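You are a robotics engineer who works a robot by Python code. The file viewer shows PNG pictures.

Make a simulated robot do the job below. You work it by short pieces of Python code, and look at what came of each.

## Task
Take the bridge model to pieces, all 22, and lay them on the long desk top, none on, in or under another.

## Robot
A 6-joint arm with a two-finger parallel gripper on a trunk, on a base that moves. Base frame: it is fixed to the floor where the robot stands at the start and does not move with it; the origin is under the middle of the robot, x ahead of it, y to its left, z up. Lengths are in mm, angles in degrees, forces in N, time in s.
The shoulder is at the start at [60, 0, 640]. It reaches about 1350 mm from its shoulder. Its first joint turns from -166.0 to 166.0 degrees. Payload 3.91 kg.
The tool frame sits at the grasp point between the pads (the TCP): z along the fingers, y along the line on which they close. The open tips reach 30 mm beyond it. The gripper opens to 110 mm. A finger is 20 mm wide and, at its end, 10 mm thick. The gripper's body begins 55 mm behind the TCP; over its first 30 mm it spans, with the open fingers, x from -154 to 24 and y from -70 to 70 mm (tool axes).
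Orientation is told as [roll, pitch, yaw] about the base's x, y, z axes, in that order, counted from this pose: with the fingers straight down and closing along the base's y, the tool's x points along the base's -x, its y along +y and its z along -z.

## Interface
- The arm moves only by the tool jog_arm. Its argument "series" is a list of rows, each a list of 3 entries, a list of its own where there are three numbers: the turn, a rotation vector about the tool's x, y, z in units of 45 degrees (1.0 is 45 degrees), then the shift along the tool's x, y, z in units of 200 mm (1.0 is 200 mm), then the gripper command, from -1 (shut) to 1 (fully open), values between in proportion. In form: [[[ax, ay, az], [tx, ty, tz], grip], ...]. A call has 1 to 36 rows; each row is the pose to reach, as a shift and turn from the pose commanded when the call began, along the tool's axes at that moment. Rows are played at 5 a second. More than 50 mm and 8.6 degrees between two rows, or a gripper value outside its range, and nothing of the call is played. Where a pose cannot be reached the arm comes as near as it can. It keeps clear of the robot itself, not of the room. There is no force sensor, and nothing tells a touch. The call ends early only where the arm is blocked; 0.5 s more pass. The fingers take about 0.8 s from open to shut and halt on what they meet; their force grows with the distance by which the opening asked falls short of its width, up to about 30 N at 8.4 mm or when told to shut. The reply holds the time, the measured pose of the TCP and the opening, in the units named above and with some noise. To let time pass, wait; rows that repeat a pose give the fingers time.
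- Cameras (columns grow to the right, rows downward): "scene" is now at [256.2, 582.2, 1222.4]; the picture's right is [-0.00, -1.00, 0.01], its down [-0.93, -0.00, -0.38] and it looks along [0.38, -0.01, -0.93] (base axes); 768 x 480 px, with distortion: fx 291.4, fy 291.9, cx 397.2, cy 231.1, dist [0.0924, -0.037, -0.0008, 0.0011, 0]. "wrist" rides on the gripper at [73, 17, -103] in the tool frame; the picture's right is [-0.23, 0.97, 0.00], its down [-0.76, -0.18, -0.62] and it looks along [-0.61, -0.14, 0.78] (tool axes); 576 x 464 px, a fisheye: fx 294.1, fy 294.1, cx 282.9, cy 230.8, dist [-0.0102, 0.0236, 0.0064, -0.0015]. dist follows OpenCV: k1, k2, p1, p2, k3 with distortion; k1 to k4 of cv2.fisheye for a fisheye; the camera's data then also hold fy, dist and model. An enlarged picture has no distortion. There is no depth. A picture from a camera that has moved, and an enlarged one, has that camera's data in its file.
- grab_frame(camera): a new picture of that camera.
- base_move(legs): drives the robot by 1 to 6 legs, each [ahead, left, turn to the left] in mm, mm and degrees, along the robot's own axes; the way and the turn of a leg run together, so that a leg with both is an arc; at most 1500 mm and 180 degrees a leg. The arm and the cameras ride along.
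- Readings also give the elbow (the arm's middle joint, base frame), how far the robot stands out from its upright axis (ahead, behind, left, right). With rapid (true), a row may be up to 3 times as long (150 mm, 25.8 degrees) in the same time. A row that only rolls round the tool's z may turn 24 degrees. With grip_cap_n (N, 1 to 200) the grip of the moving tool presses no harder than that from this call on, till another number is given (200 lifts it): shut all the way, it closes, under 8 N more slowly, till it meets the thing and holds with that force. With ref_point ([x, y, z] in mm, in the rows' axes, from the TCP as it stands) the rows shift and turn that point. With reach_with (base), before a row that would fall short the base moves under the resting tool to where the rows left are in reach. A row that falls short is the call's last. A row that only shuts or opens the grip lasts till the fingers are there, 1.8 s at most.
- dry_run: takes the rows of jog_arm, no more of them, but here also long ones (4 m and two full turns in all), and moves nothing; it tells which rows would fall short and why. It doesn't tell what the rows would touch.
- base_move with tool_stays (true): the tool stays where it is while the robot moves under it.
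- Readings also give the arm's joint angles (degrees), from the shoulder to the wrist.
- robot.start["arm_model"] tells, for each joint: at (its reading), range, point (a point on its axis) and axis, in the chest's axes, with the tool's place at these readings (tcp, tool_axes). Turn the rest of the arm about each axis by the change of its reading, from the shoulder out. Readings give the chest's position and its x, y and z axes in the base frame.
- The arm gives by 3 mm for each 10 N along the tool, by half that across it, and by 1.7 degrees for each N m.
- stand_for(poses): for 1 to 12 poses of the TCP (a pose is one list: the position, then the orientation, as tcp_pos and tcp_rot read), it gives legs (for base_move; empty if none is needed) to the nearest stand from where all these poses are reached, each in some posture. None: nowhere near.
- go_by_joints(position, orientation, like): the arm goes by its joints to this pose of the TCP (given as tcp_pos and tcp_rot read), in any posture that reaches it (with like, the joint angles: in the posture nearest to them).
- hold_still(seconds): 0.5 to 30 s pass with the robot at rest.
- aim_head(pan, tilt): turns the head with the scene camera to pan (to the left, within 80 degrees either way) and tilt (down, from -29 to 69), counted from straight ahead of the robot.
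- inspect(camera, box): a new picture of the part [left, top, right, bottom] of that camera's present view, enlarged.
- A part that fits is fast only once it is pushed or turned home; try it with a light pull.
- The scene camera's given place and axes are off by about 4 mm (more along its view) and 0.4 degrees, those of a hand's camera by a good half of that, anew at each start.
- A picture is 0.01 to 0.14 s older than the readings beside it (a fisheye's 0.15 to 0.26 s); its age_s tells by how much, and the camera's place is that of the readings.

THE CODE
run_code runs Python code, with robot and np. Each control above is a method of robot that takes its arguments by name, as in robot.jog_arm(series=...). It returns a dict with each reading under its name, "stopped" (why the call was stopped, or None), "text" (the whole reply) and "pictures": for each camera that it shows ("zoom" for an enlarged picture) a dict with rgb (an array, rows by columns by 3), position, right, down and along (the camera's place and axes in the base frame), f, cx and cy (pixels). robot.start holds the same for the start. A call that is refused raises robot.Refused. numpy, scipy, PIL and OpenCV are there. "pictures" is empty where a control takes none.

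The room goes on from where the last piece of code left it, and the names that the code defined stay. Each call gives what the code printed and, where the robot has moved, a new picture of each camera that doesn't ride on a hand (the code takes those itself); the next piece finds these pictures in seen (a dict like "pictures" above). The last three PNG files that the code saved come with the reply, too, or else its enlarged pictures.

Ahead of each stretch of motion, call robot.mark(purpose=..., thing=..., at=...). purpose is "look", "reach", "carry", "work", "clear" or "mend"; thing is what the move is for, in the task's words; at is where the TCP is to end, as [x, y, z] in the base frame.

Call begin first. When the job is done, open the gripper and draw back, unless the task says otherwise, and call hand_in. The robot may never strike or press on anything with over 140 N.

Request:
begin()

```text
The code runs in /workdir/runs/start0.
t: 0.0
tcp_pos: [113.4, 583.2, 1167.3]
tcp_rot: [0.1, 0.1, -0.1]
grip_width: 110.0
joint angles: [-84.9, 0.5, 0.0, 79.3, 0.1, 100.0, 84.9]
elbow: [64.0, 48.0, 1232.6]
robot x, y, heading: [-1.1, 1.0, 0.0]
stands out: [305.0, 305.0, 653.0, 305.0]
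chest position: [60.8, 1.4, 639.2]
chest axes: [[1.0, 0.0, -0.0011], [0.0, 1.0, -0.0021], [0.0011, 0.0021, 1.0]]
head pan, tilt: [-0.4, -22.4]
at 0 s; pictures: scene
```

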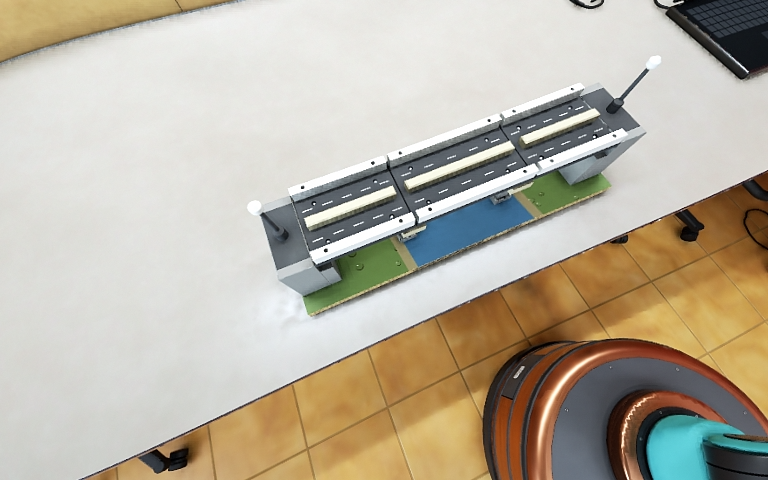

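```python
import pprint
s=robot.start
for k,v in s.items():
    if k=='pictures':
        for c,p in v.items():
            print(c,{kk:(vv if kk!='rgb' else vv.shape) for kk,vv in p.items()})
    else: print(k, v)
print([m for m in dir(robot) if not m.startswith('_')])
r=robot.inspect(camera='scene',box=[230,40,680,330])
print({k:v for k,v in r.items() if k!='pictures'})
print({kk:(vv if kk!='rgb' else vv.shape) for kk,vv in r['pictures']['zoom'].items()})
```

```text
stopped None
text t: 0.0
tcp_pos: [113.4, 583.2, 1167.3]
tcp_rot: [0.1, 0.1, -0.1]
grip_width: 110.0
joint angles: [-84.9, 0.5, 0.0, 79.3, 0.1, 100.0, 84.9]
elbow: [64.0, 48.0, 1232.6]
robot x, y, heading: [-1.1, 1.0, 0.0]
stands out: [305.0, 305.0, 653.0, 305.0]
chest position: [60.8, 1.4, 639.2]
chest axes: [[1.0, 0.0, -0.0011], [0.0, 1.0, -0.0021], [0.0011, 0.0021, 1.0]]
head pan, tilt: [-0.4, -22.4]
t 0.0
tcp_pos [113.4, 583.2, 1167.3]
tcp_rot [0.1, 0.1, -0.1]
grip_width 110.0
joint angles [-84.9, 0.5, 0.0, 79.3, 0.1, 100.0, 84.9]
elbow [64.0, 48.0, 1232.6]
robot x, y, heading [-1.1, 1.0, 0.0]
stands out [305.0, 305.0, 653.0, 305.0]
chest position [60.8, 1.4, 639.2]
chest axes [[1.0, 0.0, -0.0011], [0.0, 1.0, -0.0021], [0.0011, 0.0021, 1.0]]
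head pan, tilt [-0.4, -22.4]
scene {'position': array([ 256.2,  582.2, 1222.4]), 'right': array([-0.001 , -1.    ,  0.0057]), 'down': array([-0.9253, -0.0012, -0.3792]), 'along': array([ 0.3792, -0.0056, -0.9253]), 'f': 291.4, 'cx': 397.2, 'cy': 231.1, 'fy': 291.9, 'dist': array([ 0.0924, -0.037 , -0.0008,  0.0011,  0.    ]), 'model': 'radial', 'age_s': 0.032, 'rgb': (480, 768, 3)}
wrist {'position': array([  39.7,  599.3, 1270.1]), 'right': array([0.2258, 0.9742, 0.001 ]), 'down': array([ 0.7639, -0.1777,  0.6204]), 'along': array([ 0.6046, -0.1393, -0.7843]), 'f': 294.1, 'cx': 282.9, 'cy': 230.8, 'fy': 294.1, 'dist': array([-0.0102,  0.0236,  0.0064, -0.0015]), 'model': 'fisheye', 'age_s': 0.219, 'rgb': (464, 576, 3)}
arm_model {'at': [-84.87, 0.52, 0.0, 79.31, 0.06, 99.96, 84.94], 'range': [[-164.0, 164.0], [-84.0, 118.0], [0.0, 0.0], [2.0, 147.0], [-164.0, 164.0], [-115.0, 115.0], [-172.0, 172.0]], 'point': [[-0.6, -1.0, -149.4], [-0.7, -1.3, 0.6], [-0.8, -0.1, 178.4], [3.2, 48.9, 593.1], [17.8, 212.3, 669.8], [50.5, 577.0, 736.2], [50.5, 577.4, 666.2]], 'axis': [[0.0011, 0.0021, -1.0], [-0.996, 0.0894, -0.0009], [0.0, 0.0, 0.0], [-0.996, 0.0894, -0.0009], [0.0878, 0.98, 0.1785], [-0.996, 0.0892, 0.0001], [0.0004, 0.0056, -1.0]], 'slides': [False, False, False, False, False, False, False], 'tcp': [50.5, 578.1, 531.2], 'tool_axes': [[-1.0, 0.001, -0.0004], [0.001, 1.0, 0.0056], [0.0004, 0.0056, -1.0]]}
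['Refused', 'start']
{'stopped': None, 'text': '1.70 times; it has an f, cx and cy of its own', '1.70 times; it has an f, cx and cy of its own': ''}
{'position': array([ 256.2,  582.2, 1222.4]), 'right': array([-0.001 , -1.    ,  0.0057]), 'down': array([-0.9253, -0.0012, -0.3792]), 'along': array([ 0.3792, -0.0056, -0.9253]), 'f': 496.4, 'cx': 294.6, 'cy': 313.8, 'age_s': 0.032, 'rgb': (480, 768, 3)}
at 0 s; pictures: 002_zoom.png
```

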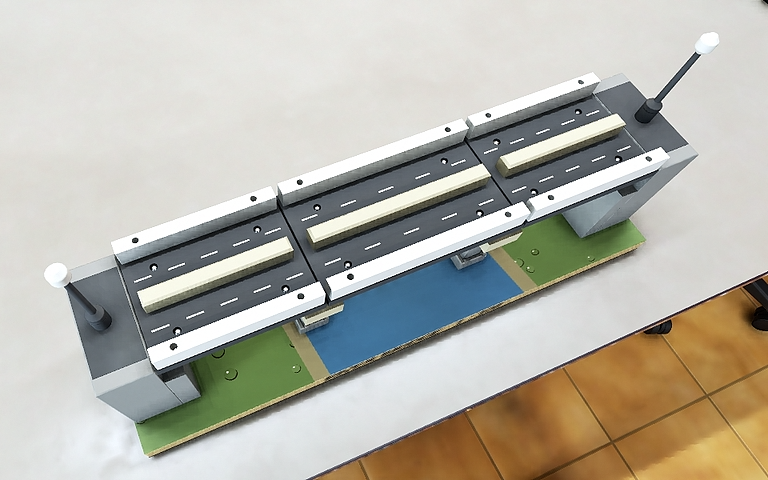

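```python
from PIL import Image
import cv2
def save(p,name,scale=1):
    im=Image.fromarray(p['rgb'] if isinstance(p,dict) else p)
    if scale!=1: im=im.resize((int(im.width*scale),int(im.height*scale)),Image.LANCZOS)
    im.save(name)
Z=[]
for i,b in enumerate([[235,180,435,325],[380,110,560,270],[490,45,680,215]]):
    r=robot.inspect(camera='scene',box=b); Z.append(r['pictures']['zoom']); save(Z[-1],f'z{i}.png',1.5)
    print(r['text'])
```

```text
3.34 times; it has an f, cx and cy of its own
3.04 times; it has an f, cx and cy of its own
2.93 times; it has an f, cx and cy of its own
at 0 s; pictures: z0.png, z1.png, z2.png
```

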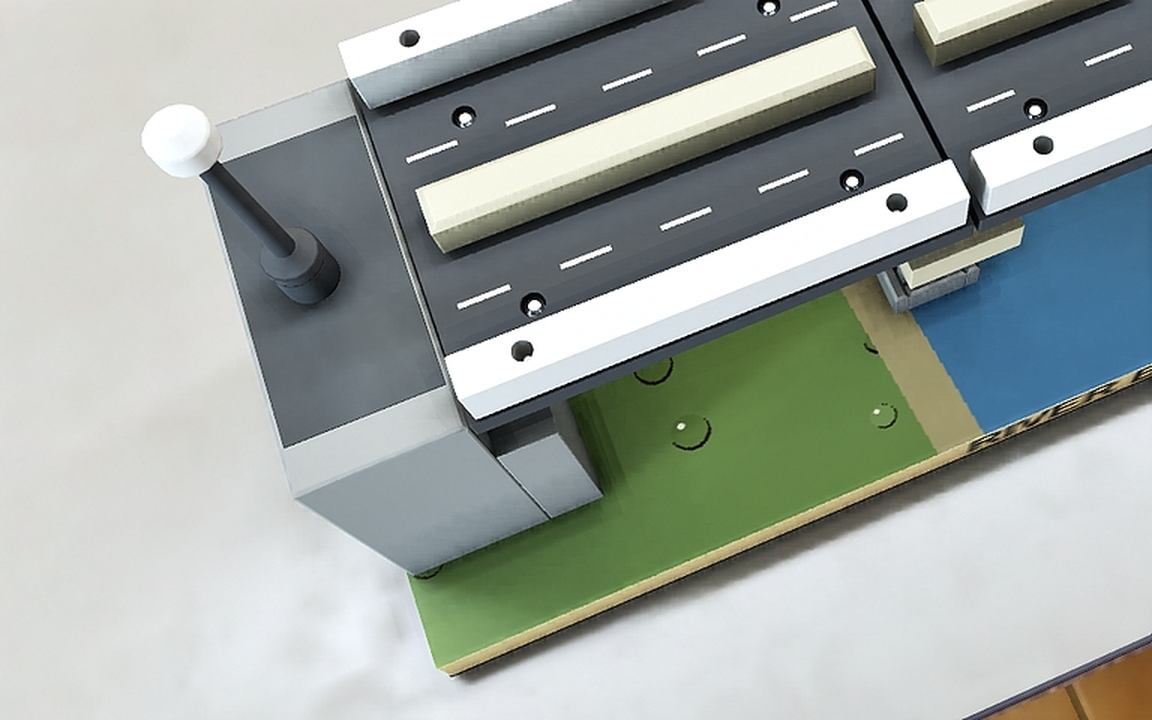

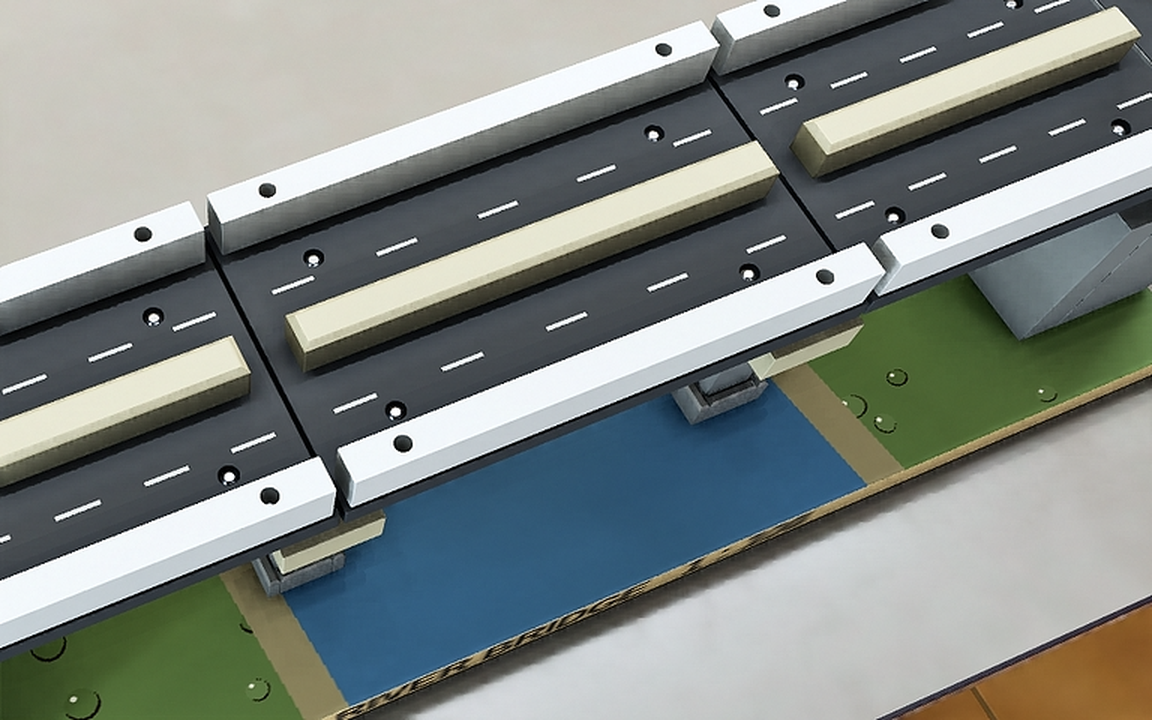

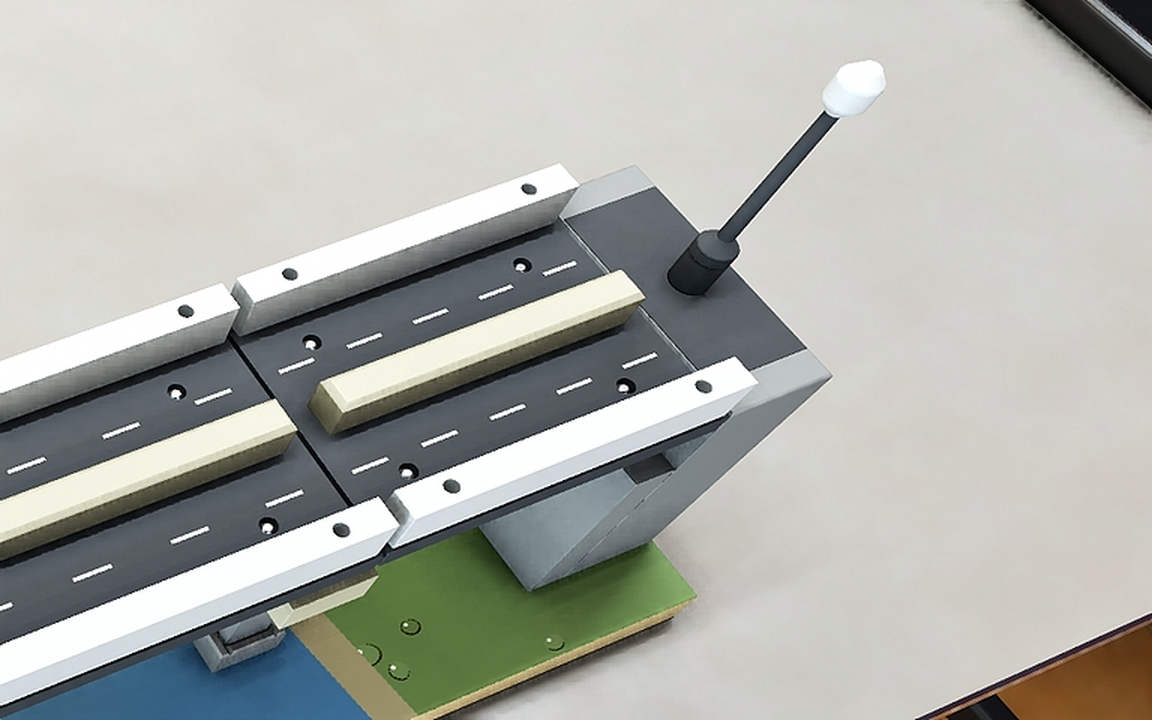

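```python
r=robot.grab_frame(camera='wrist'); W0=r['pictures']['wrist']; save(W0,'w.png',2)
r=robot.grab_frame(camera='scene'); S0=r['pictures']['scene']; save(S0,'s.png',2)
```

```text
at 0 s; pictures: w.png, s.png
```

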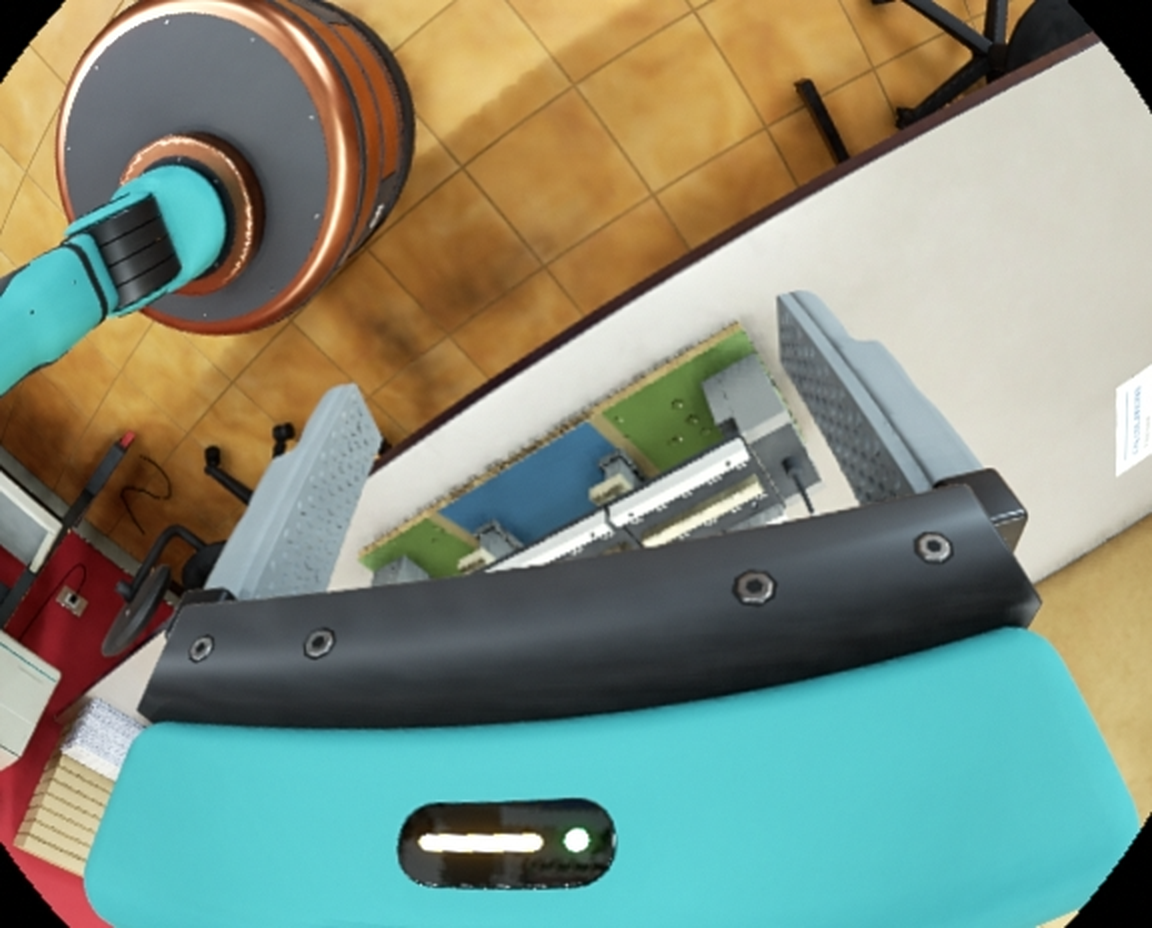

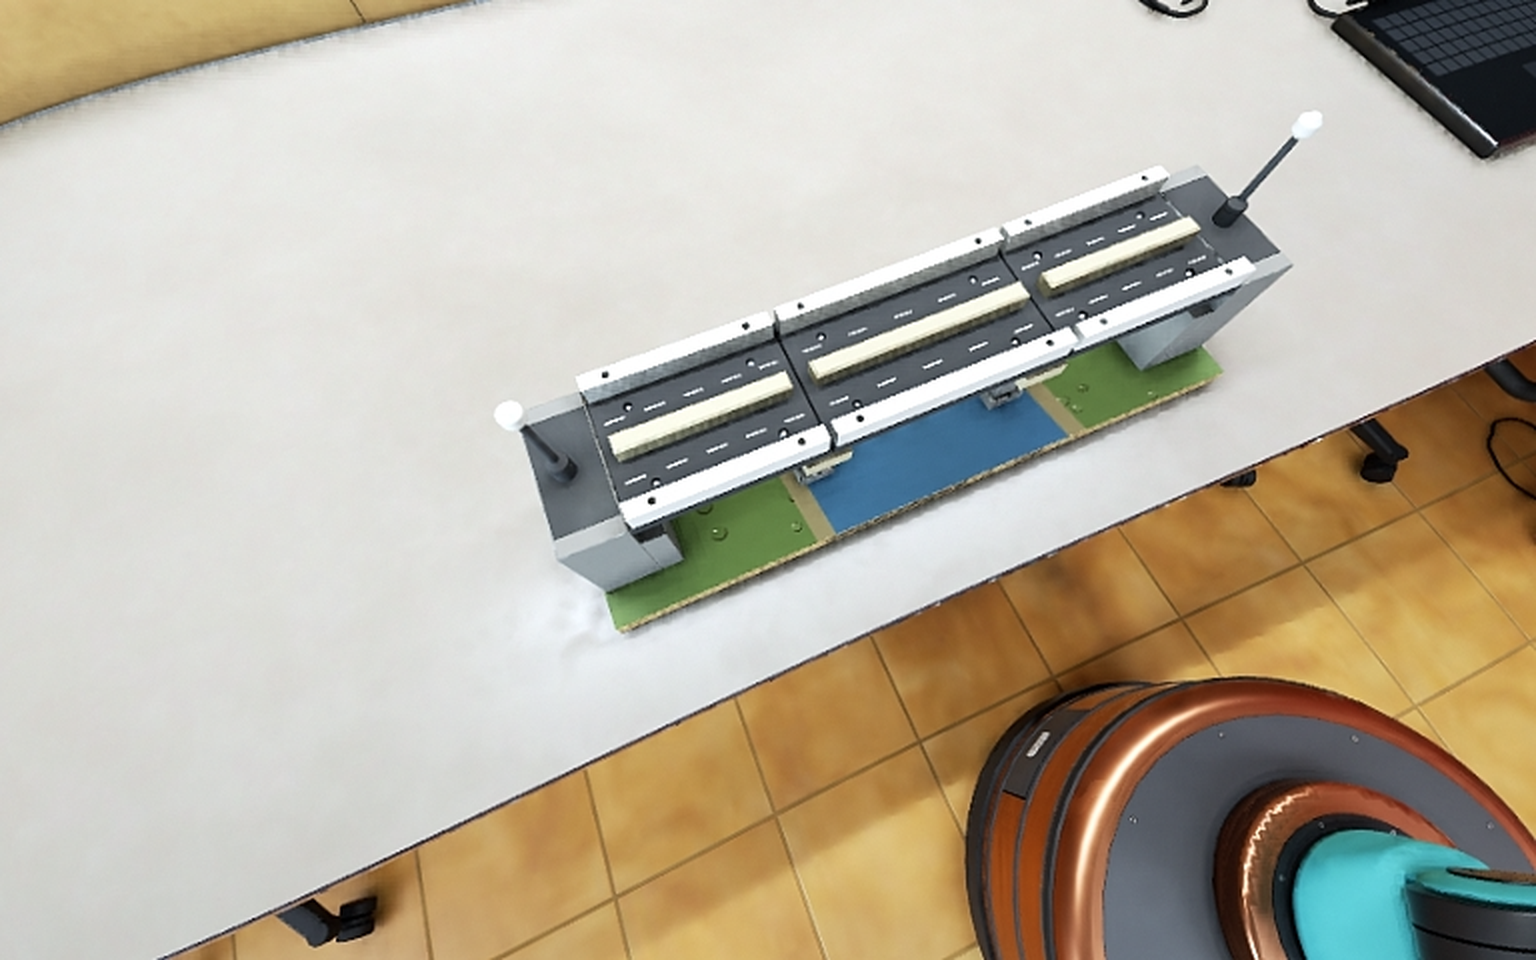

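```python
from scipy.spatial.transform import Rotation as Rot
from scipy.optimize import least_squares
np.set_printoptions(precision=1,suppress=True,linewidth=160)
def camR(p):
    M=np.array([p['right'],p['down'],p['along']],float).T
    u,_,vt=np.linalg.svd(M); return u@vt
def ray(p,uv):
    uv=np.array(uv,float).reshape(-1,1,2)
    K=np.array([[p['f'],0,p['cx']],[0,p.get('fy',p['f']),p['cy']],[0,0,1.]])
    m=p.get('model')
    if m=='fisheye': n=cv2.fisheye.undistortPoints(uv,K,np.array(p['dist'],float))
    elif m=='radial': n=cv2.undistortPointsIter(uv,K,np.array(p['dist'],float),None,None,(3,100,1e-9))
    else: n=(uv-[p['cx'],p['cy']])/p['f']
    n=n.reshape(-1,2); d=np.c_[n,np.ones(len(n))]@camR(p).T
    return d/np.linalg.norm(d,axis=1)[:,None]
def proj(p,X):
    X=np.array(X,float).reshape(-1,3); c=(X-p['position'])@camR(p)
    K=np.array([[p['f'],0,p['cx']],[0,p.get('fy',p['f']),p['cy']],[0,0,1.]])
    m=p.get('model')
    if m=='fisheye': return cv2.fisheye.projectPoints(c.reshape(-1,1,3),np.zeros(3),np.zeros(3),K,np.array(p['dist'],float))[0].reshape(-1,2)
    if m=='radial': return cv2.projectPoints(c,np.zeros(3),np.zeros(3),K,np.array(p['dist'],float))[0].reshape(-1,2)
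    return c[:,:2]/c[:,2:]*p['f']+[p['cx'],p['cy']]
def onz(p,uv,z):
    d=ray(p,uv); o=np.array(p['position'],float)
    return o+d*((z-o[2])/d[:,2])[:,None]
def tri(obs):
    A=np.zeros((3,3)); b=np.zeros(3); L=[]
    for p,uv in obs:
        d=ray(p,uv)[0]; o=np.array(p['position'],float); M=np.eye(3)-np.outer(d,d); A+=M; b+=M@o; L.append((M,o))
    X=np.linalg.solve(A,b)
    return X,[round(float(np.linalg.norm(M@(X-o))),1) for M,o in L]
WZ=[]
for i,b in enumerate([[290,150,420,270],[170,190,330,300]]):
    r=robot.inspect(camera='wrist',box=b); WZ.append(r['pictures']['zoom']); save(WZ[-1],f'wz{i}.png',2)
    print(r['text'],{k:v for k,v in WZ[-1].items() if k!='rgb'},WZ[-1]['rgb'].shape)
```

```text
3.96 times; it has an f, cx and cy of its own {'position': array([  39.7,  599.3, 1270.1]), 'right': array([0.2, 1. , 0. ]), 'down': array([ 0.8, -0.2,  0.6]), 'along': array([ 0.6, -0.1, -0.8]), 'f': 1165.7, 'cx': -28.3, 'cy': 381.5, 'age_s': 0.219} (576, 576, 3)
3.39 times; it has an f, cx and cy of its own {'position': array([  39.7,  599.3, 1270.1]), 'right': array([0.2, 1. , 0. ]), 'down': array([ 0.8, -0.2,  0.6]), 'along': array([ 0.6, -0.1, -0.8]), 'f': 997.9, 'cx': 411.3, 'cy': 235.0, 'age_s': 0.219} (576, 576, 3)
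at 0 s; pictures: wz0.png, wz1.png
```

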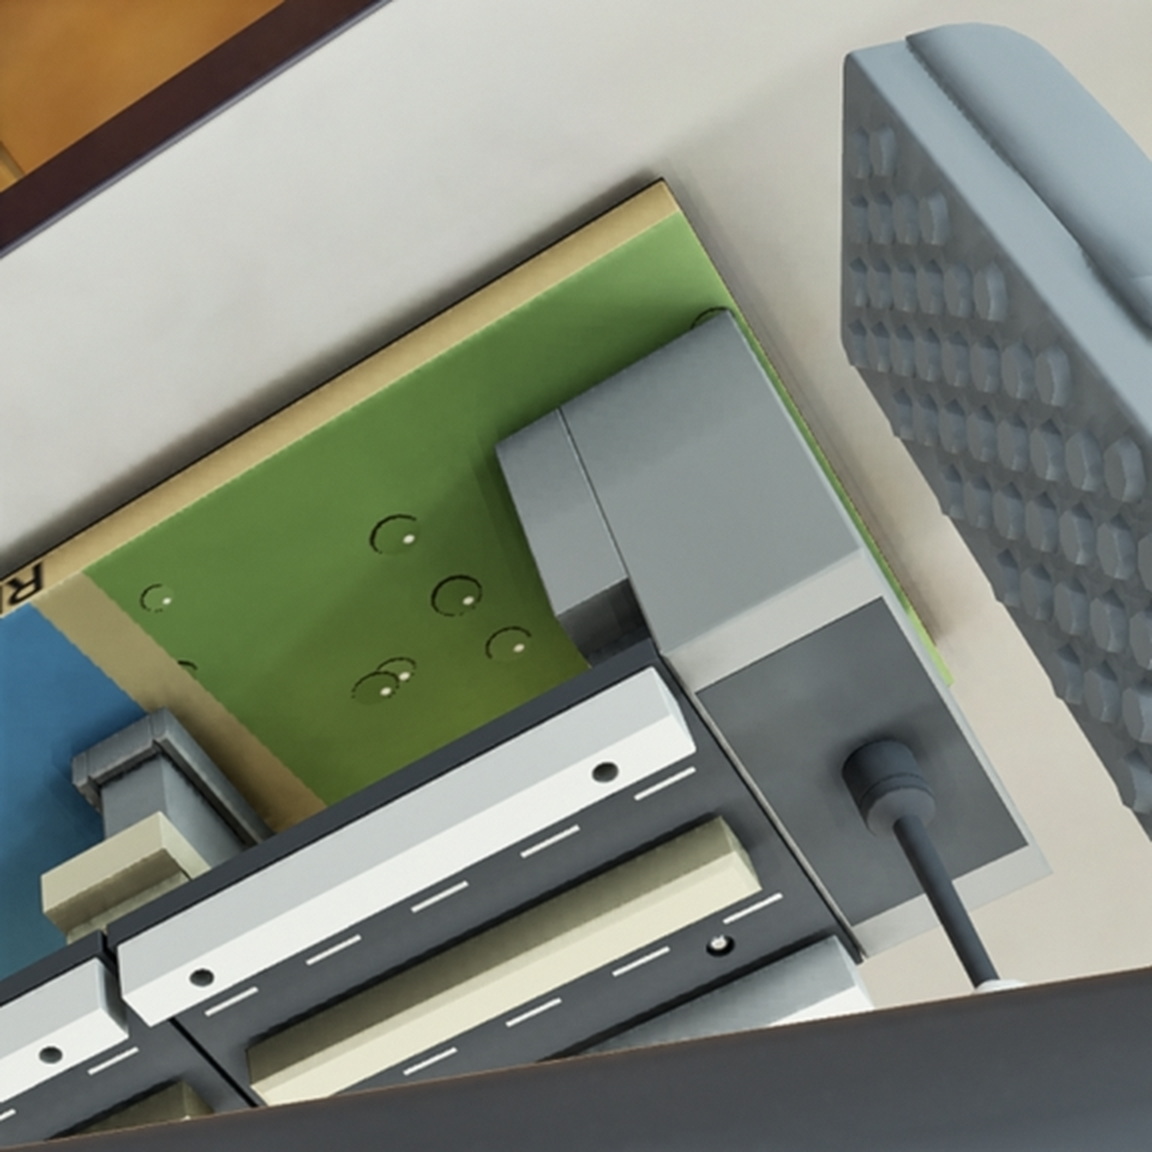

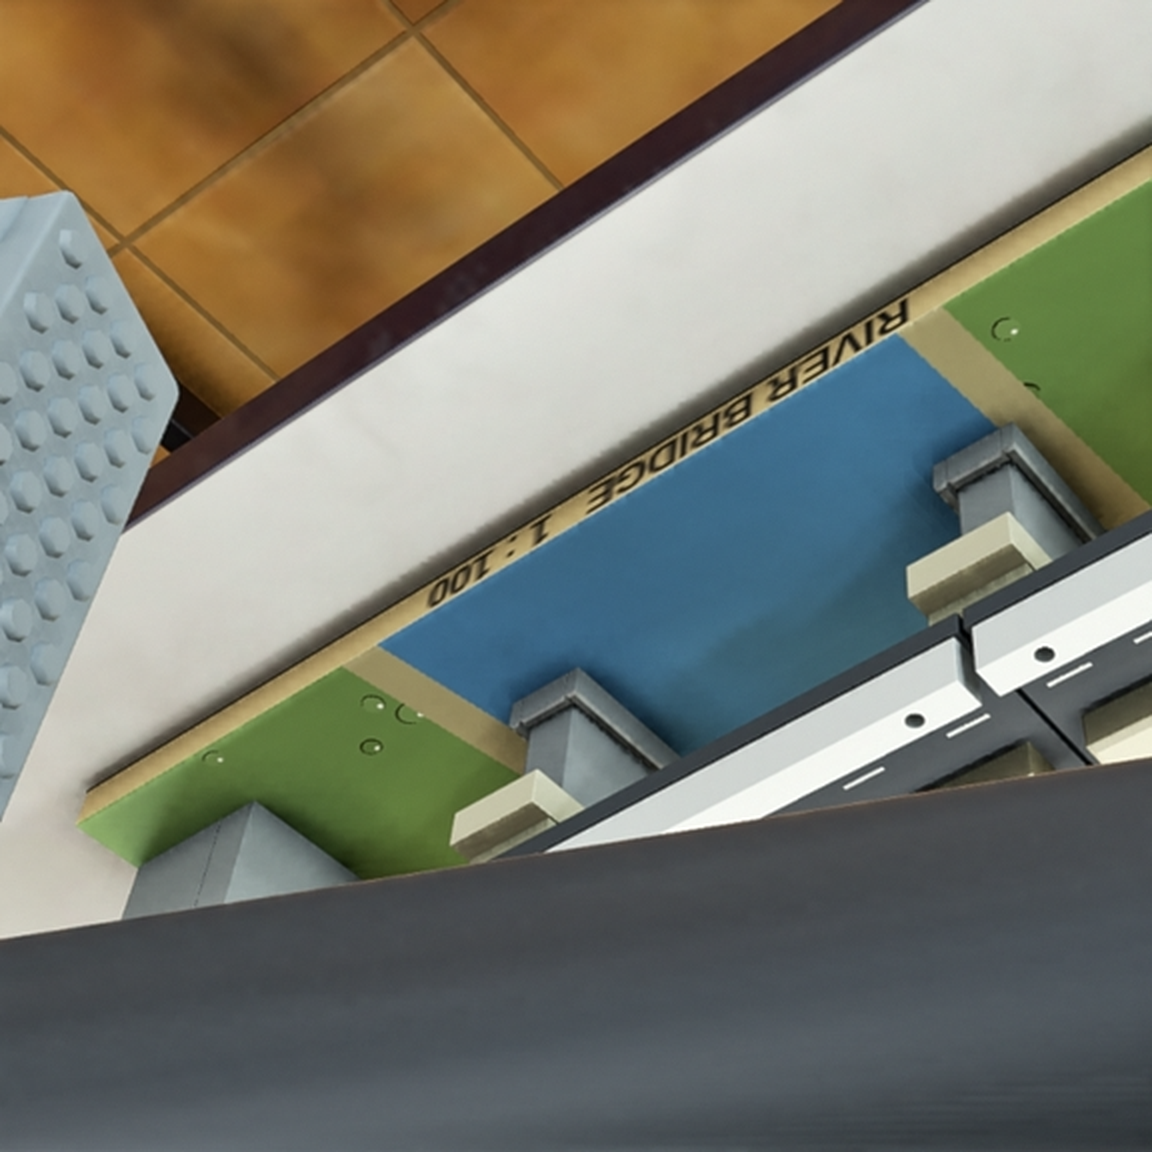

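```python
def U(uv,s): return (np.array(uv,float)+.5)/s-.5
F={'railNL h1':[(Z[0],U((522,350),1.5)),(WZ[0],U((605,772),2))],
'railNL h2':[(Z[0],U((897,203),1.5)),(WZ[0],U((202,977),2))],
'base NL top':[(Z[0],U((437,668),1.5)),(WZ[0],U((680,212),2))],
'base NL bot':[(Z[0],U((451,677),1.5)),(WZ[0],U((663,180),2))],
'abut top':[(Z[0],U((295,497),1.5)),(WZ[0],U((863,547),2))],
'abut bot':[(Z[0],U((415,575),1.5)),(WZ[0],U((727,310),2))],
'pin FL':[(Z[0],U((464,118),1.5)),(WZ[0],U((718,943),2))],
'base NR top':[(Z[2],U((697,596),1.5)),(WZ[1],U((78,823),2))],
'railNM h1':[(Z[1],U((403,443),1.5)),(WZ[1],U((914,720),2))],
'abut road corner':[(Z[0],U((283,447),1.5)),(WZ[0],U((883,597),2))],
'abut road corner far':[(Z[0],U((357,116),1.5)),(WZ[0],U((846,927),2))],
'seat corner':[(Z[0],U((555,432),1.5)),(WZ[0],U((556,616),2))],
'seat bot':[(Z[0],U((603,496),1.5)),(WZ[0],U((497,447),2))],
'bush':[(Z[0],U((681,426),1.5)),(WZ[0],U((409,539),2))],
}
for k,o in F.items(): print(k,*tri(o))
```

```text
railNL h1 [368.6 666.2 887.2] [0.1, 0.1]
railNL h2 [407.1 574.9 888.1] [0.7, 0.7]
base NL top [308.3 713.3 765.3] [0.0, 0.0]
base NL bot [307.3 713.2 749.7] [0.1, 0.1]
abut top [337.3 723.8 867.6] [0.5, 0.5]
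abut bot [336.1 723.2 765.9] [0.1, 0.1]
pin FL [439.7 691.8 871.4] [0.1, 0.1]
base NR top [532.9 198.5 760.4] [2.1, 2.1]
railNM h1 [423.6 537.1 888.1] [1.1, 1.1]
abut road corner [349.2 727.4 870. ] [0.3, 0.3]
abut road corner far [439.2 720.  873.3] [0.0, 0.0]
seat corner [360.9 666.4 840.7] [0.5, 0.5]
seat bot [360.3 666.3 768. ] [0.0, 0.0]
bush [383.2 642.7 767.1] [0.4, 0.4]
at 0 s; pictures: none, as the robot has not moved
```

```python
th=np.radians(23.5)
def axes(th):
    return np.array([np.sin(th),-np.cos(th),0]),np.array([np.cos(th),np.sin(th),0])
eu,ev=axes(th); ez=np.array([0,0,1.])
O=np.array([308.3,713.3,0])+280*eu+90*ev
print(O)
def B(u,v,z): return O+u*eu+v*ev+z*ez
def toB(X):
    X=np.array(X,float)-O
    return np.stack([X@eu,X@ev,X@ez],-1)
def ortho(p,z,ur,vr,res,grid=100,name=None):
    us=np.arange(ur[0],ur[1],res); vs=np.arange(vr[1],vr[0],-res)
    UU,VV=np.meshgrid(us,vs)
    X=O+UU[...,None]*eu+VV[...,None]*ev+z*ez
    X=X.reshape(-1,3)
    c=(X-p['position'])@camR(p)
    uv=proj(p,X).astype(np.float32)
    bad=c[:,2]<1
    if p.get('model')=='radial': bad|=np.hypot(c[:,0],c[:,1])/np.maximum(c[:,2],1e-6)>1.6
    uv[bad]=-10
    uv=uv.reshape(len(vs),len(us),2)
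    im=cv2.remap(p['rgb'],uv[...,0],uv[...,1],cv2.INTER_CUBIC)
    if grid:
        ov=im.copy()
        for u in np.arange(np.ceil(ur[0]/grid)*grid,ur[1],grid):
            x=int(round((u-ur[0])/res)); cv2.line(ov,(x,0),(x,im.shape[0]),(255,0,0),1); cv2.putText(im,str(int(u)),(x+2,12),0,0.4,(255,0,255),1); cv2.putText(ov,str(int(u)),(x+2,12),0,0.4,(255,0,255),1)
        for v in np.arange(np.ceil(vr[0]/grid)*grid,vr[1],grid):
            y=int(round((vr[1]-v)/res)); cv2.line(ov,(0,y),(im.shape[1],y),(255,0,0),1); cv2.putText(im,str(int(v)),(2,y-2),0,0.4,(255,0,255),1); cv2.putText(ov,str(int(v)),(2,y-2),0,0.4,(255,0,255),1)
        im=cv2.addWeighted(im,.65,ov,.35,0)
    if name: save(im,name)
    return im
ortho(S0,750,(-1300,1100),(-700,900),1.6,name='o1.png')
ortho(W0,750,(-1500,1500),(-700,900),2,name='o2.png')
ortho(S0,888,(-320,320),(-120,120),0.45,grid=20,name='o3.png')
print(toB([0,0,0]),toB([60,0,640]),toB(s['tcp_pos']))
```

```text
[502.5 492.4   0. ]
[ 251.2 -657.2    0. ] [ 275.1 -602.1  640. ] [-238.4 -320.6 1167.3]
at 0 s; pictures: o1.png, o2.png, o3.png
```

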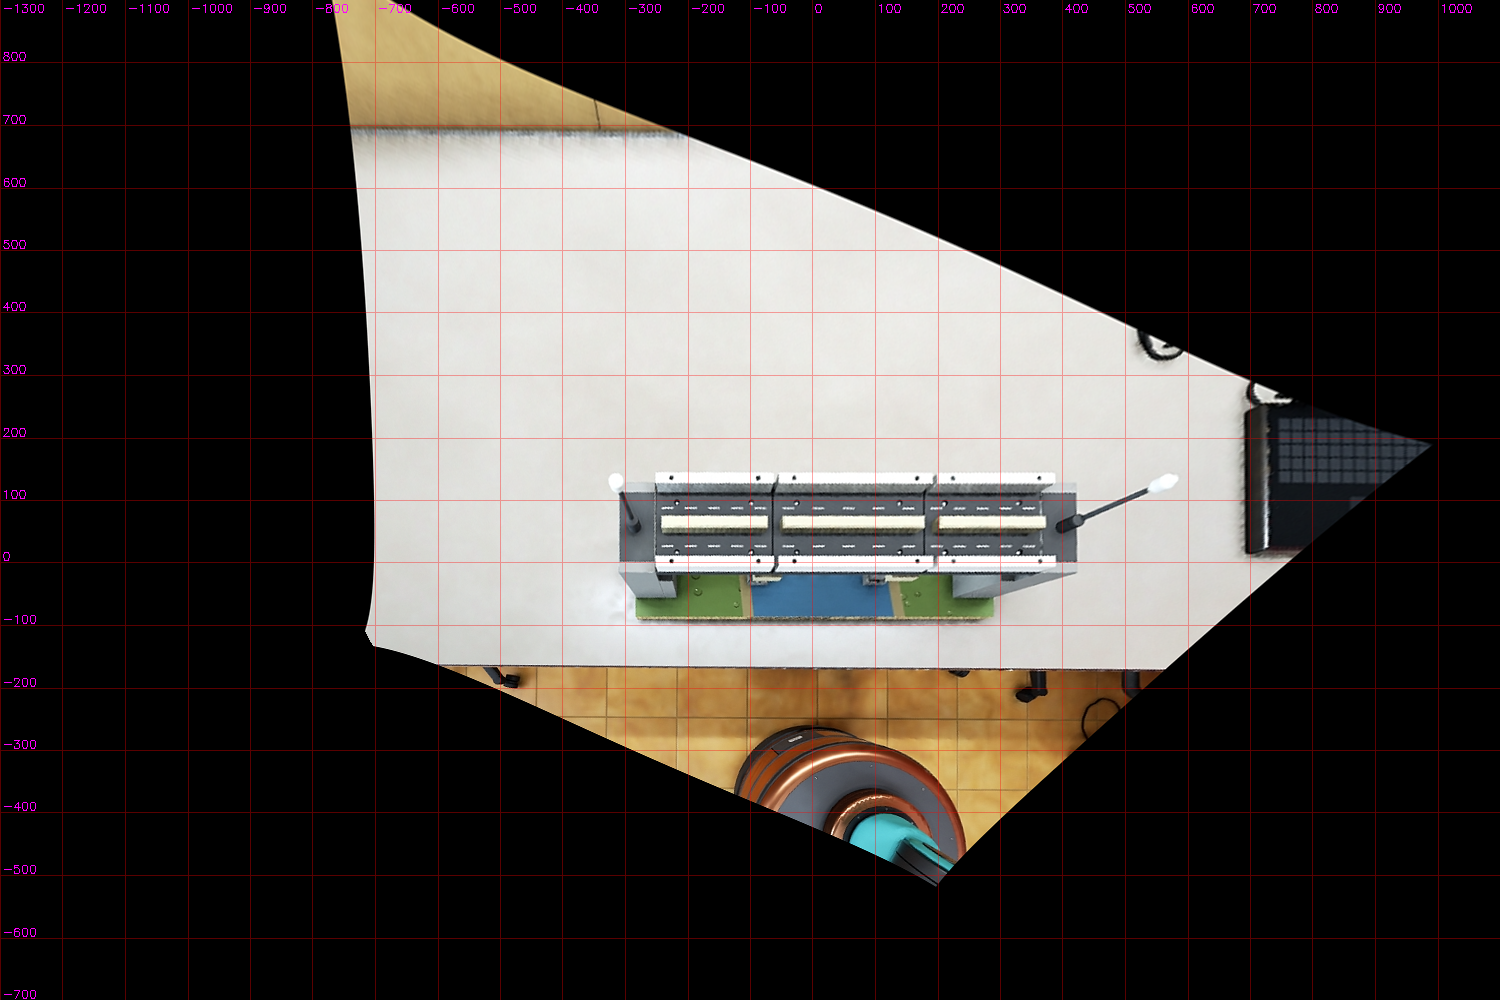

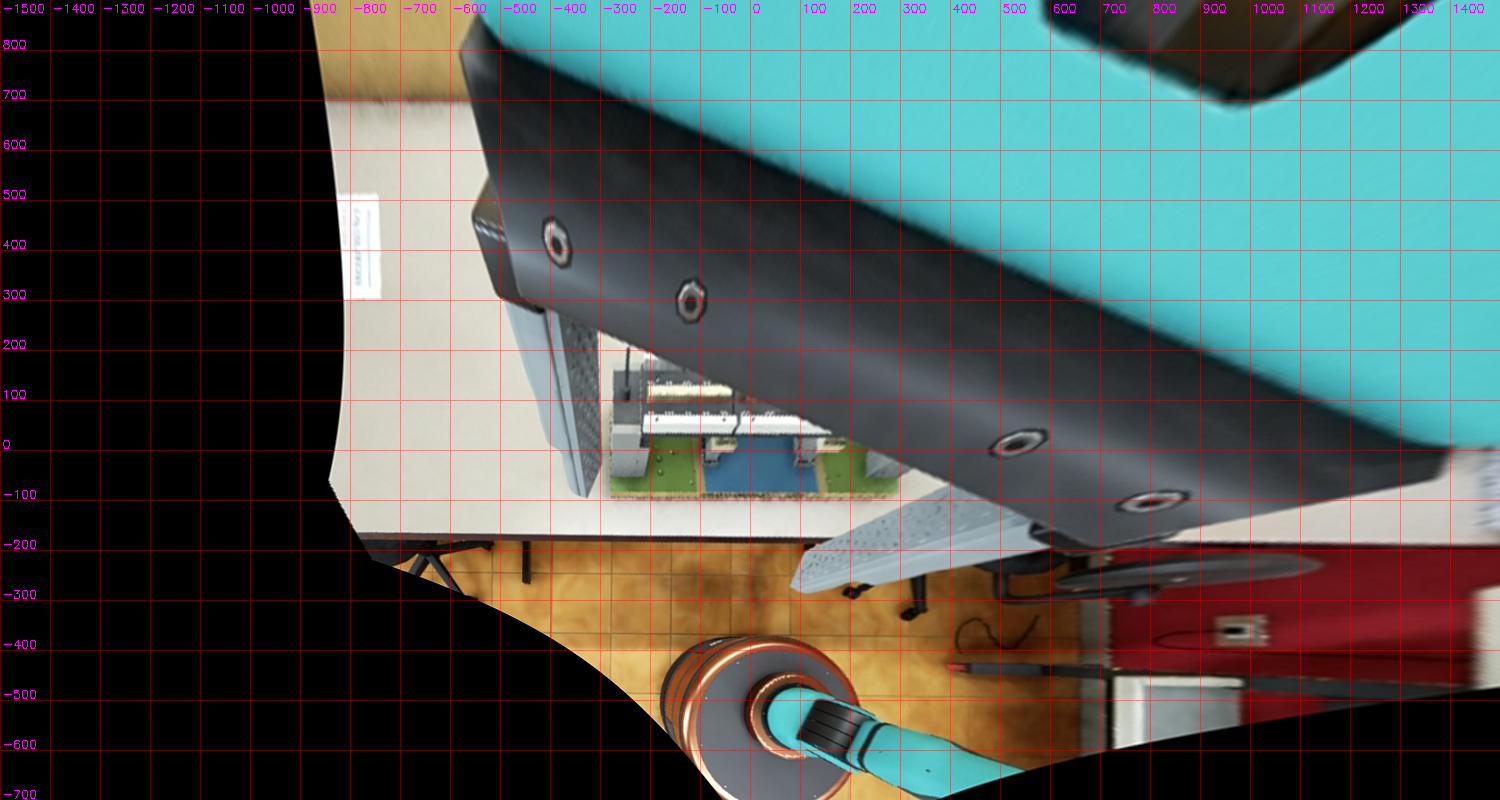

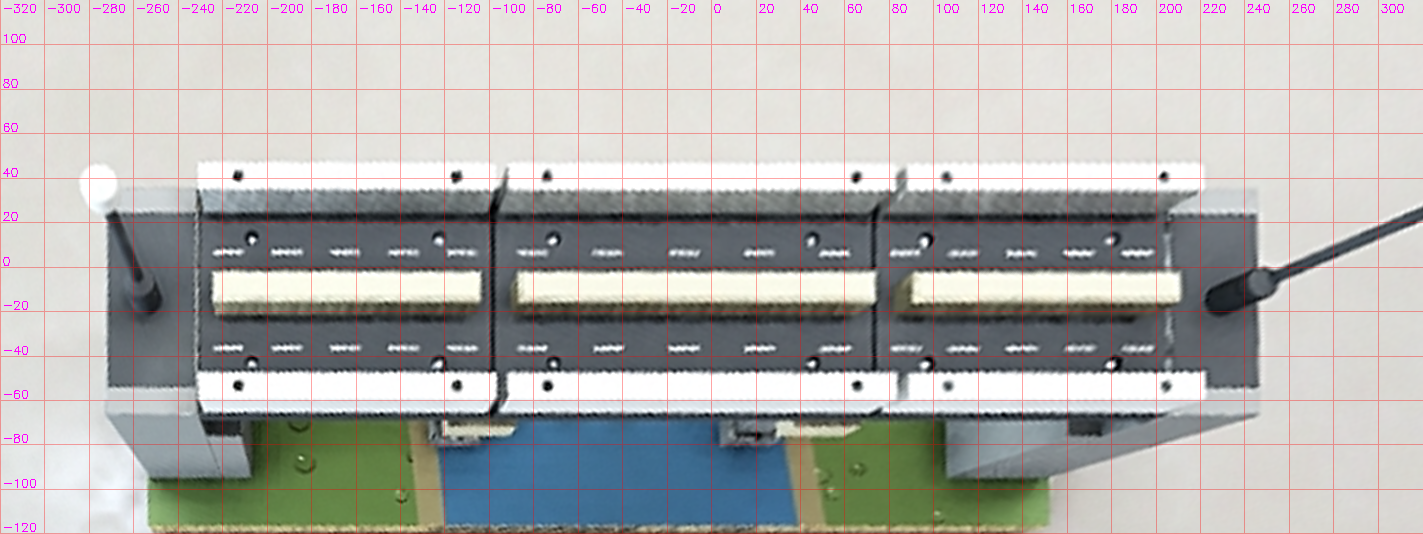

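```python
def zoom(cam,X,half,name=None,scale=1,base=None):
    # enlarged picture around the 3D point X (half = half size in px of the plain picture)
    p=base if base is not None else robot.grab_frame(camera=cam)['pictures'][cam]
    c=proj(p,X)[0]; H,W=p['rgb'].shape[:2]
    hx,hy=(half*1.6,half) if cam=='scene' else (half,half)
    cx=min(max(c[0],hx),W-hx); cy=min(max(c[1],hy),H-hy)
    b=[int(cx-hx),int(cy-hy),int(cx+hx),int(cy+hy)]
    z=robot.inspect(camera=cam,box=b)['pictures']['zoom']
    if name: save(z,name,scale)
    return z
L1=zoom('scene',B(-255,-5,920),40,'l1.png',2,S0)
L2=zoom('scene',B(250,-5,930),42,'l2.png',2,S0)
L3=zoom('wrist',B(-255,-5,900),40,'l3.png',2,W0)
r=robot.grab_frame(camera='scene'); print({k:v for k,v in r.items() if k!='pictures'}, r['pictures']['scene']['position'])
```

```text
{'stopped': None, 'text': 'taken', 'taken': ''} [ 256.2  582.2 1222.4]
at 0 s; pictures: l1.png, l2.png, l3.png
```

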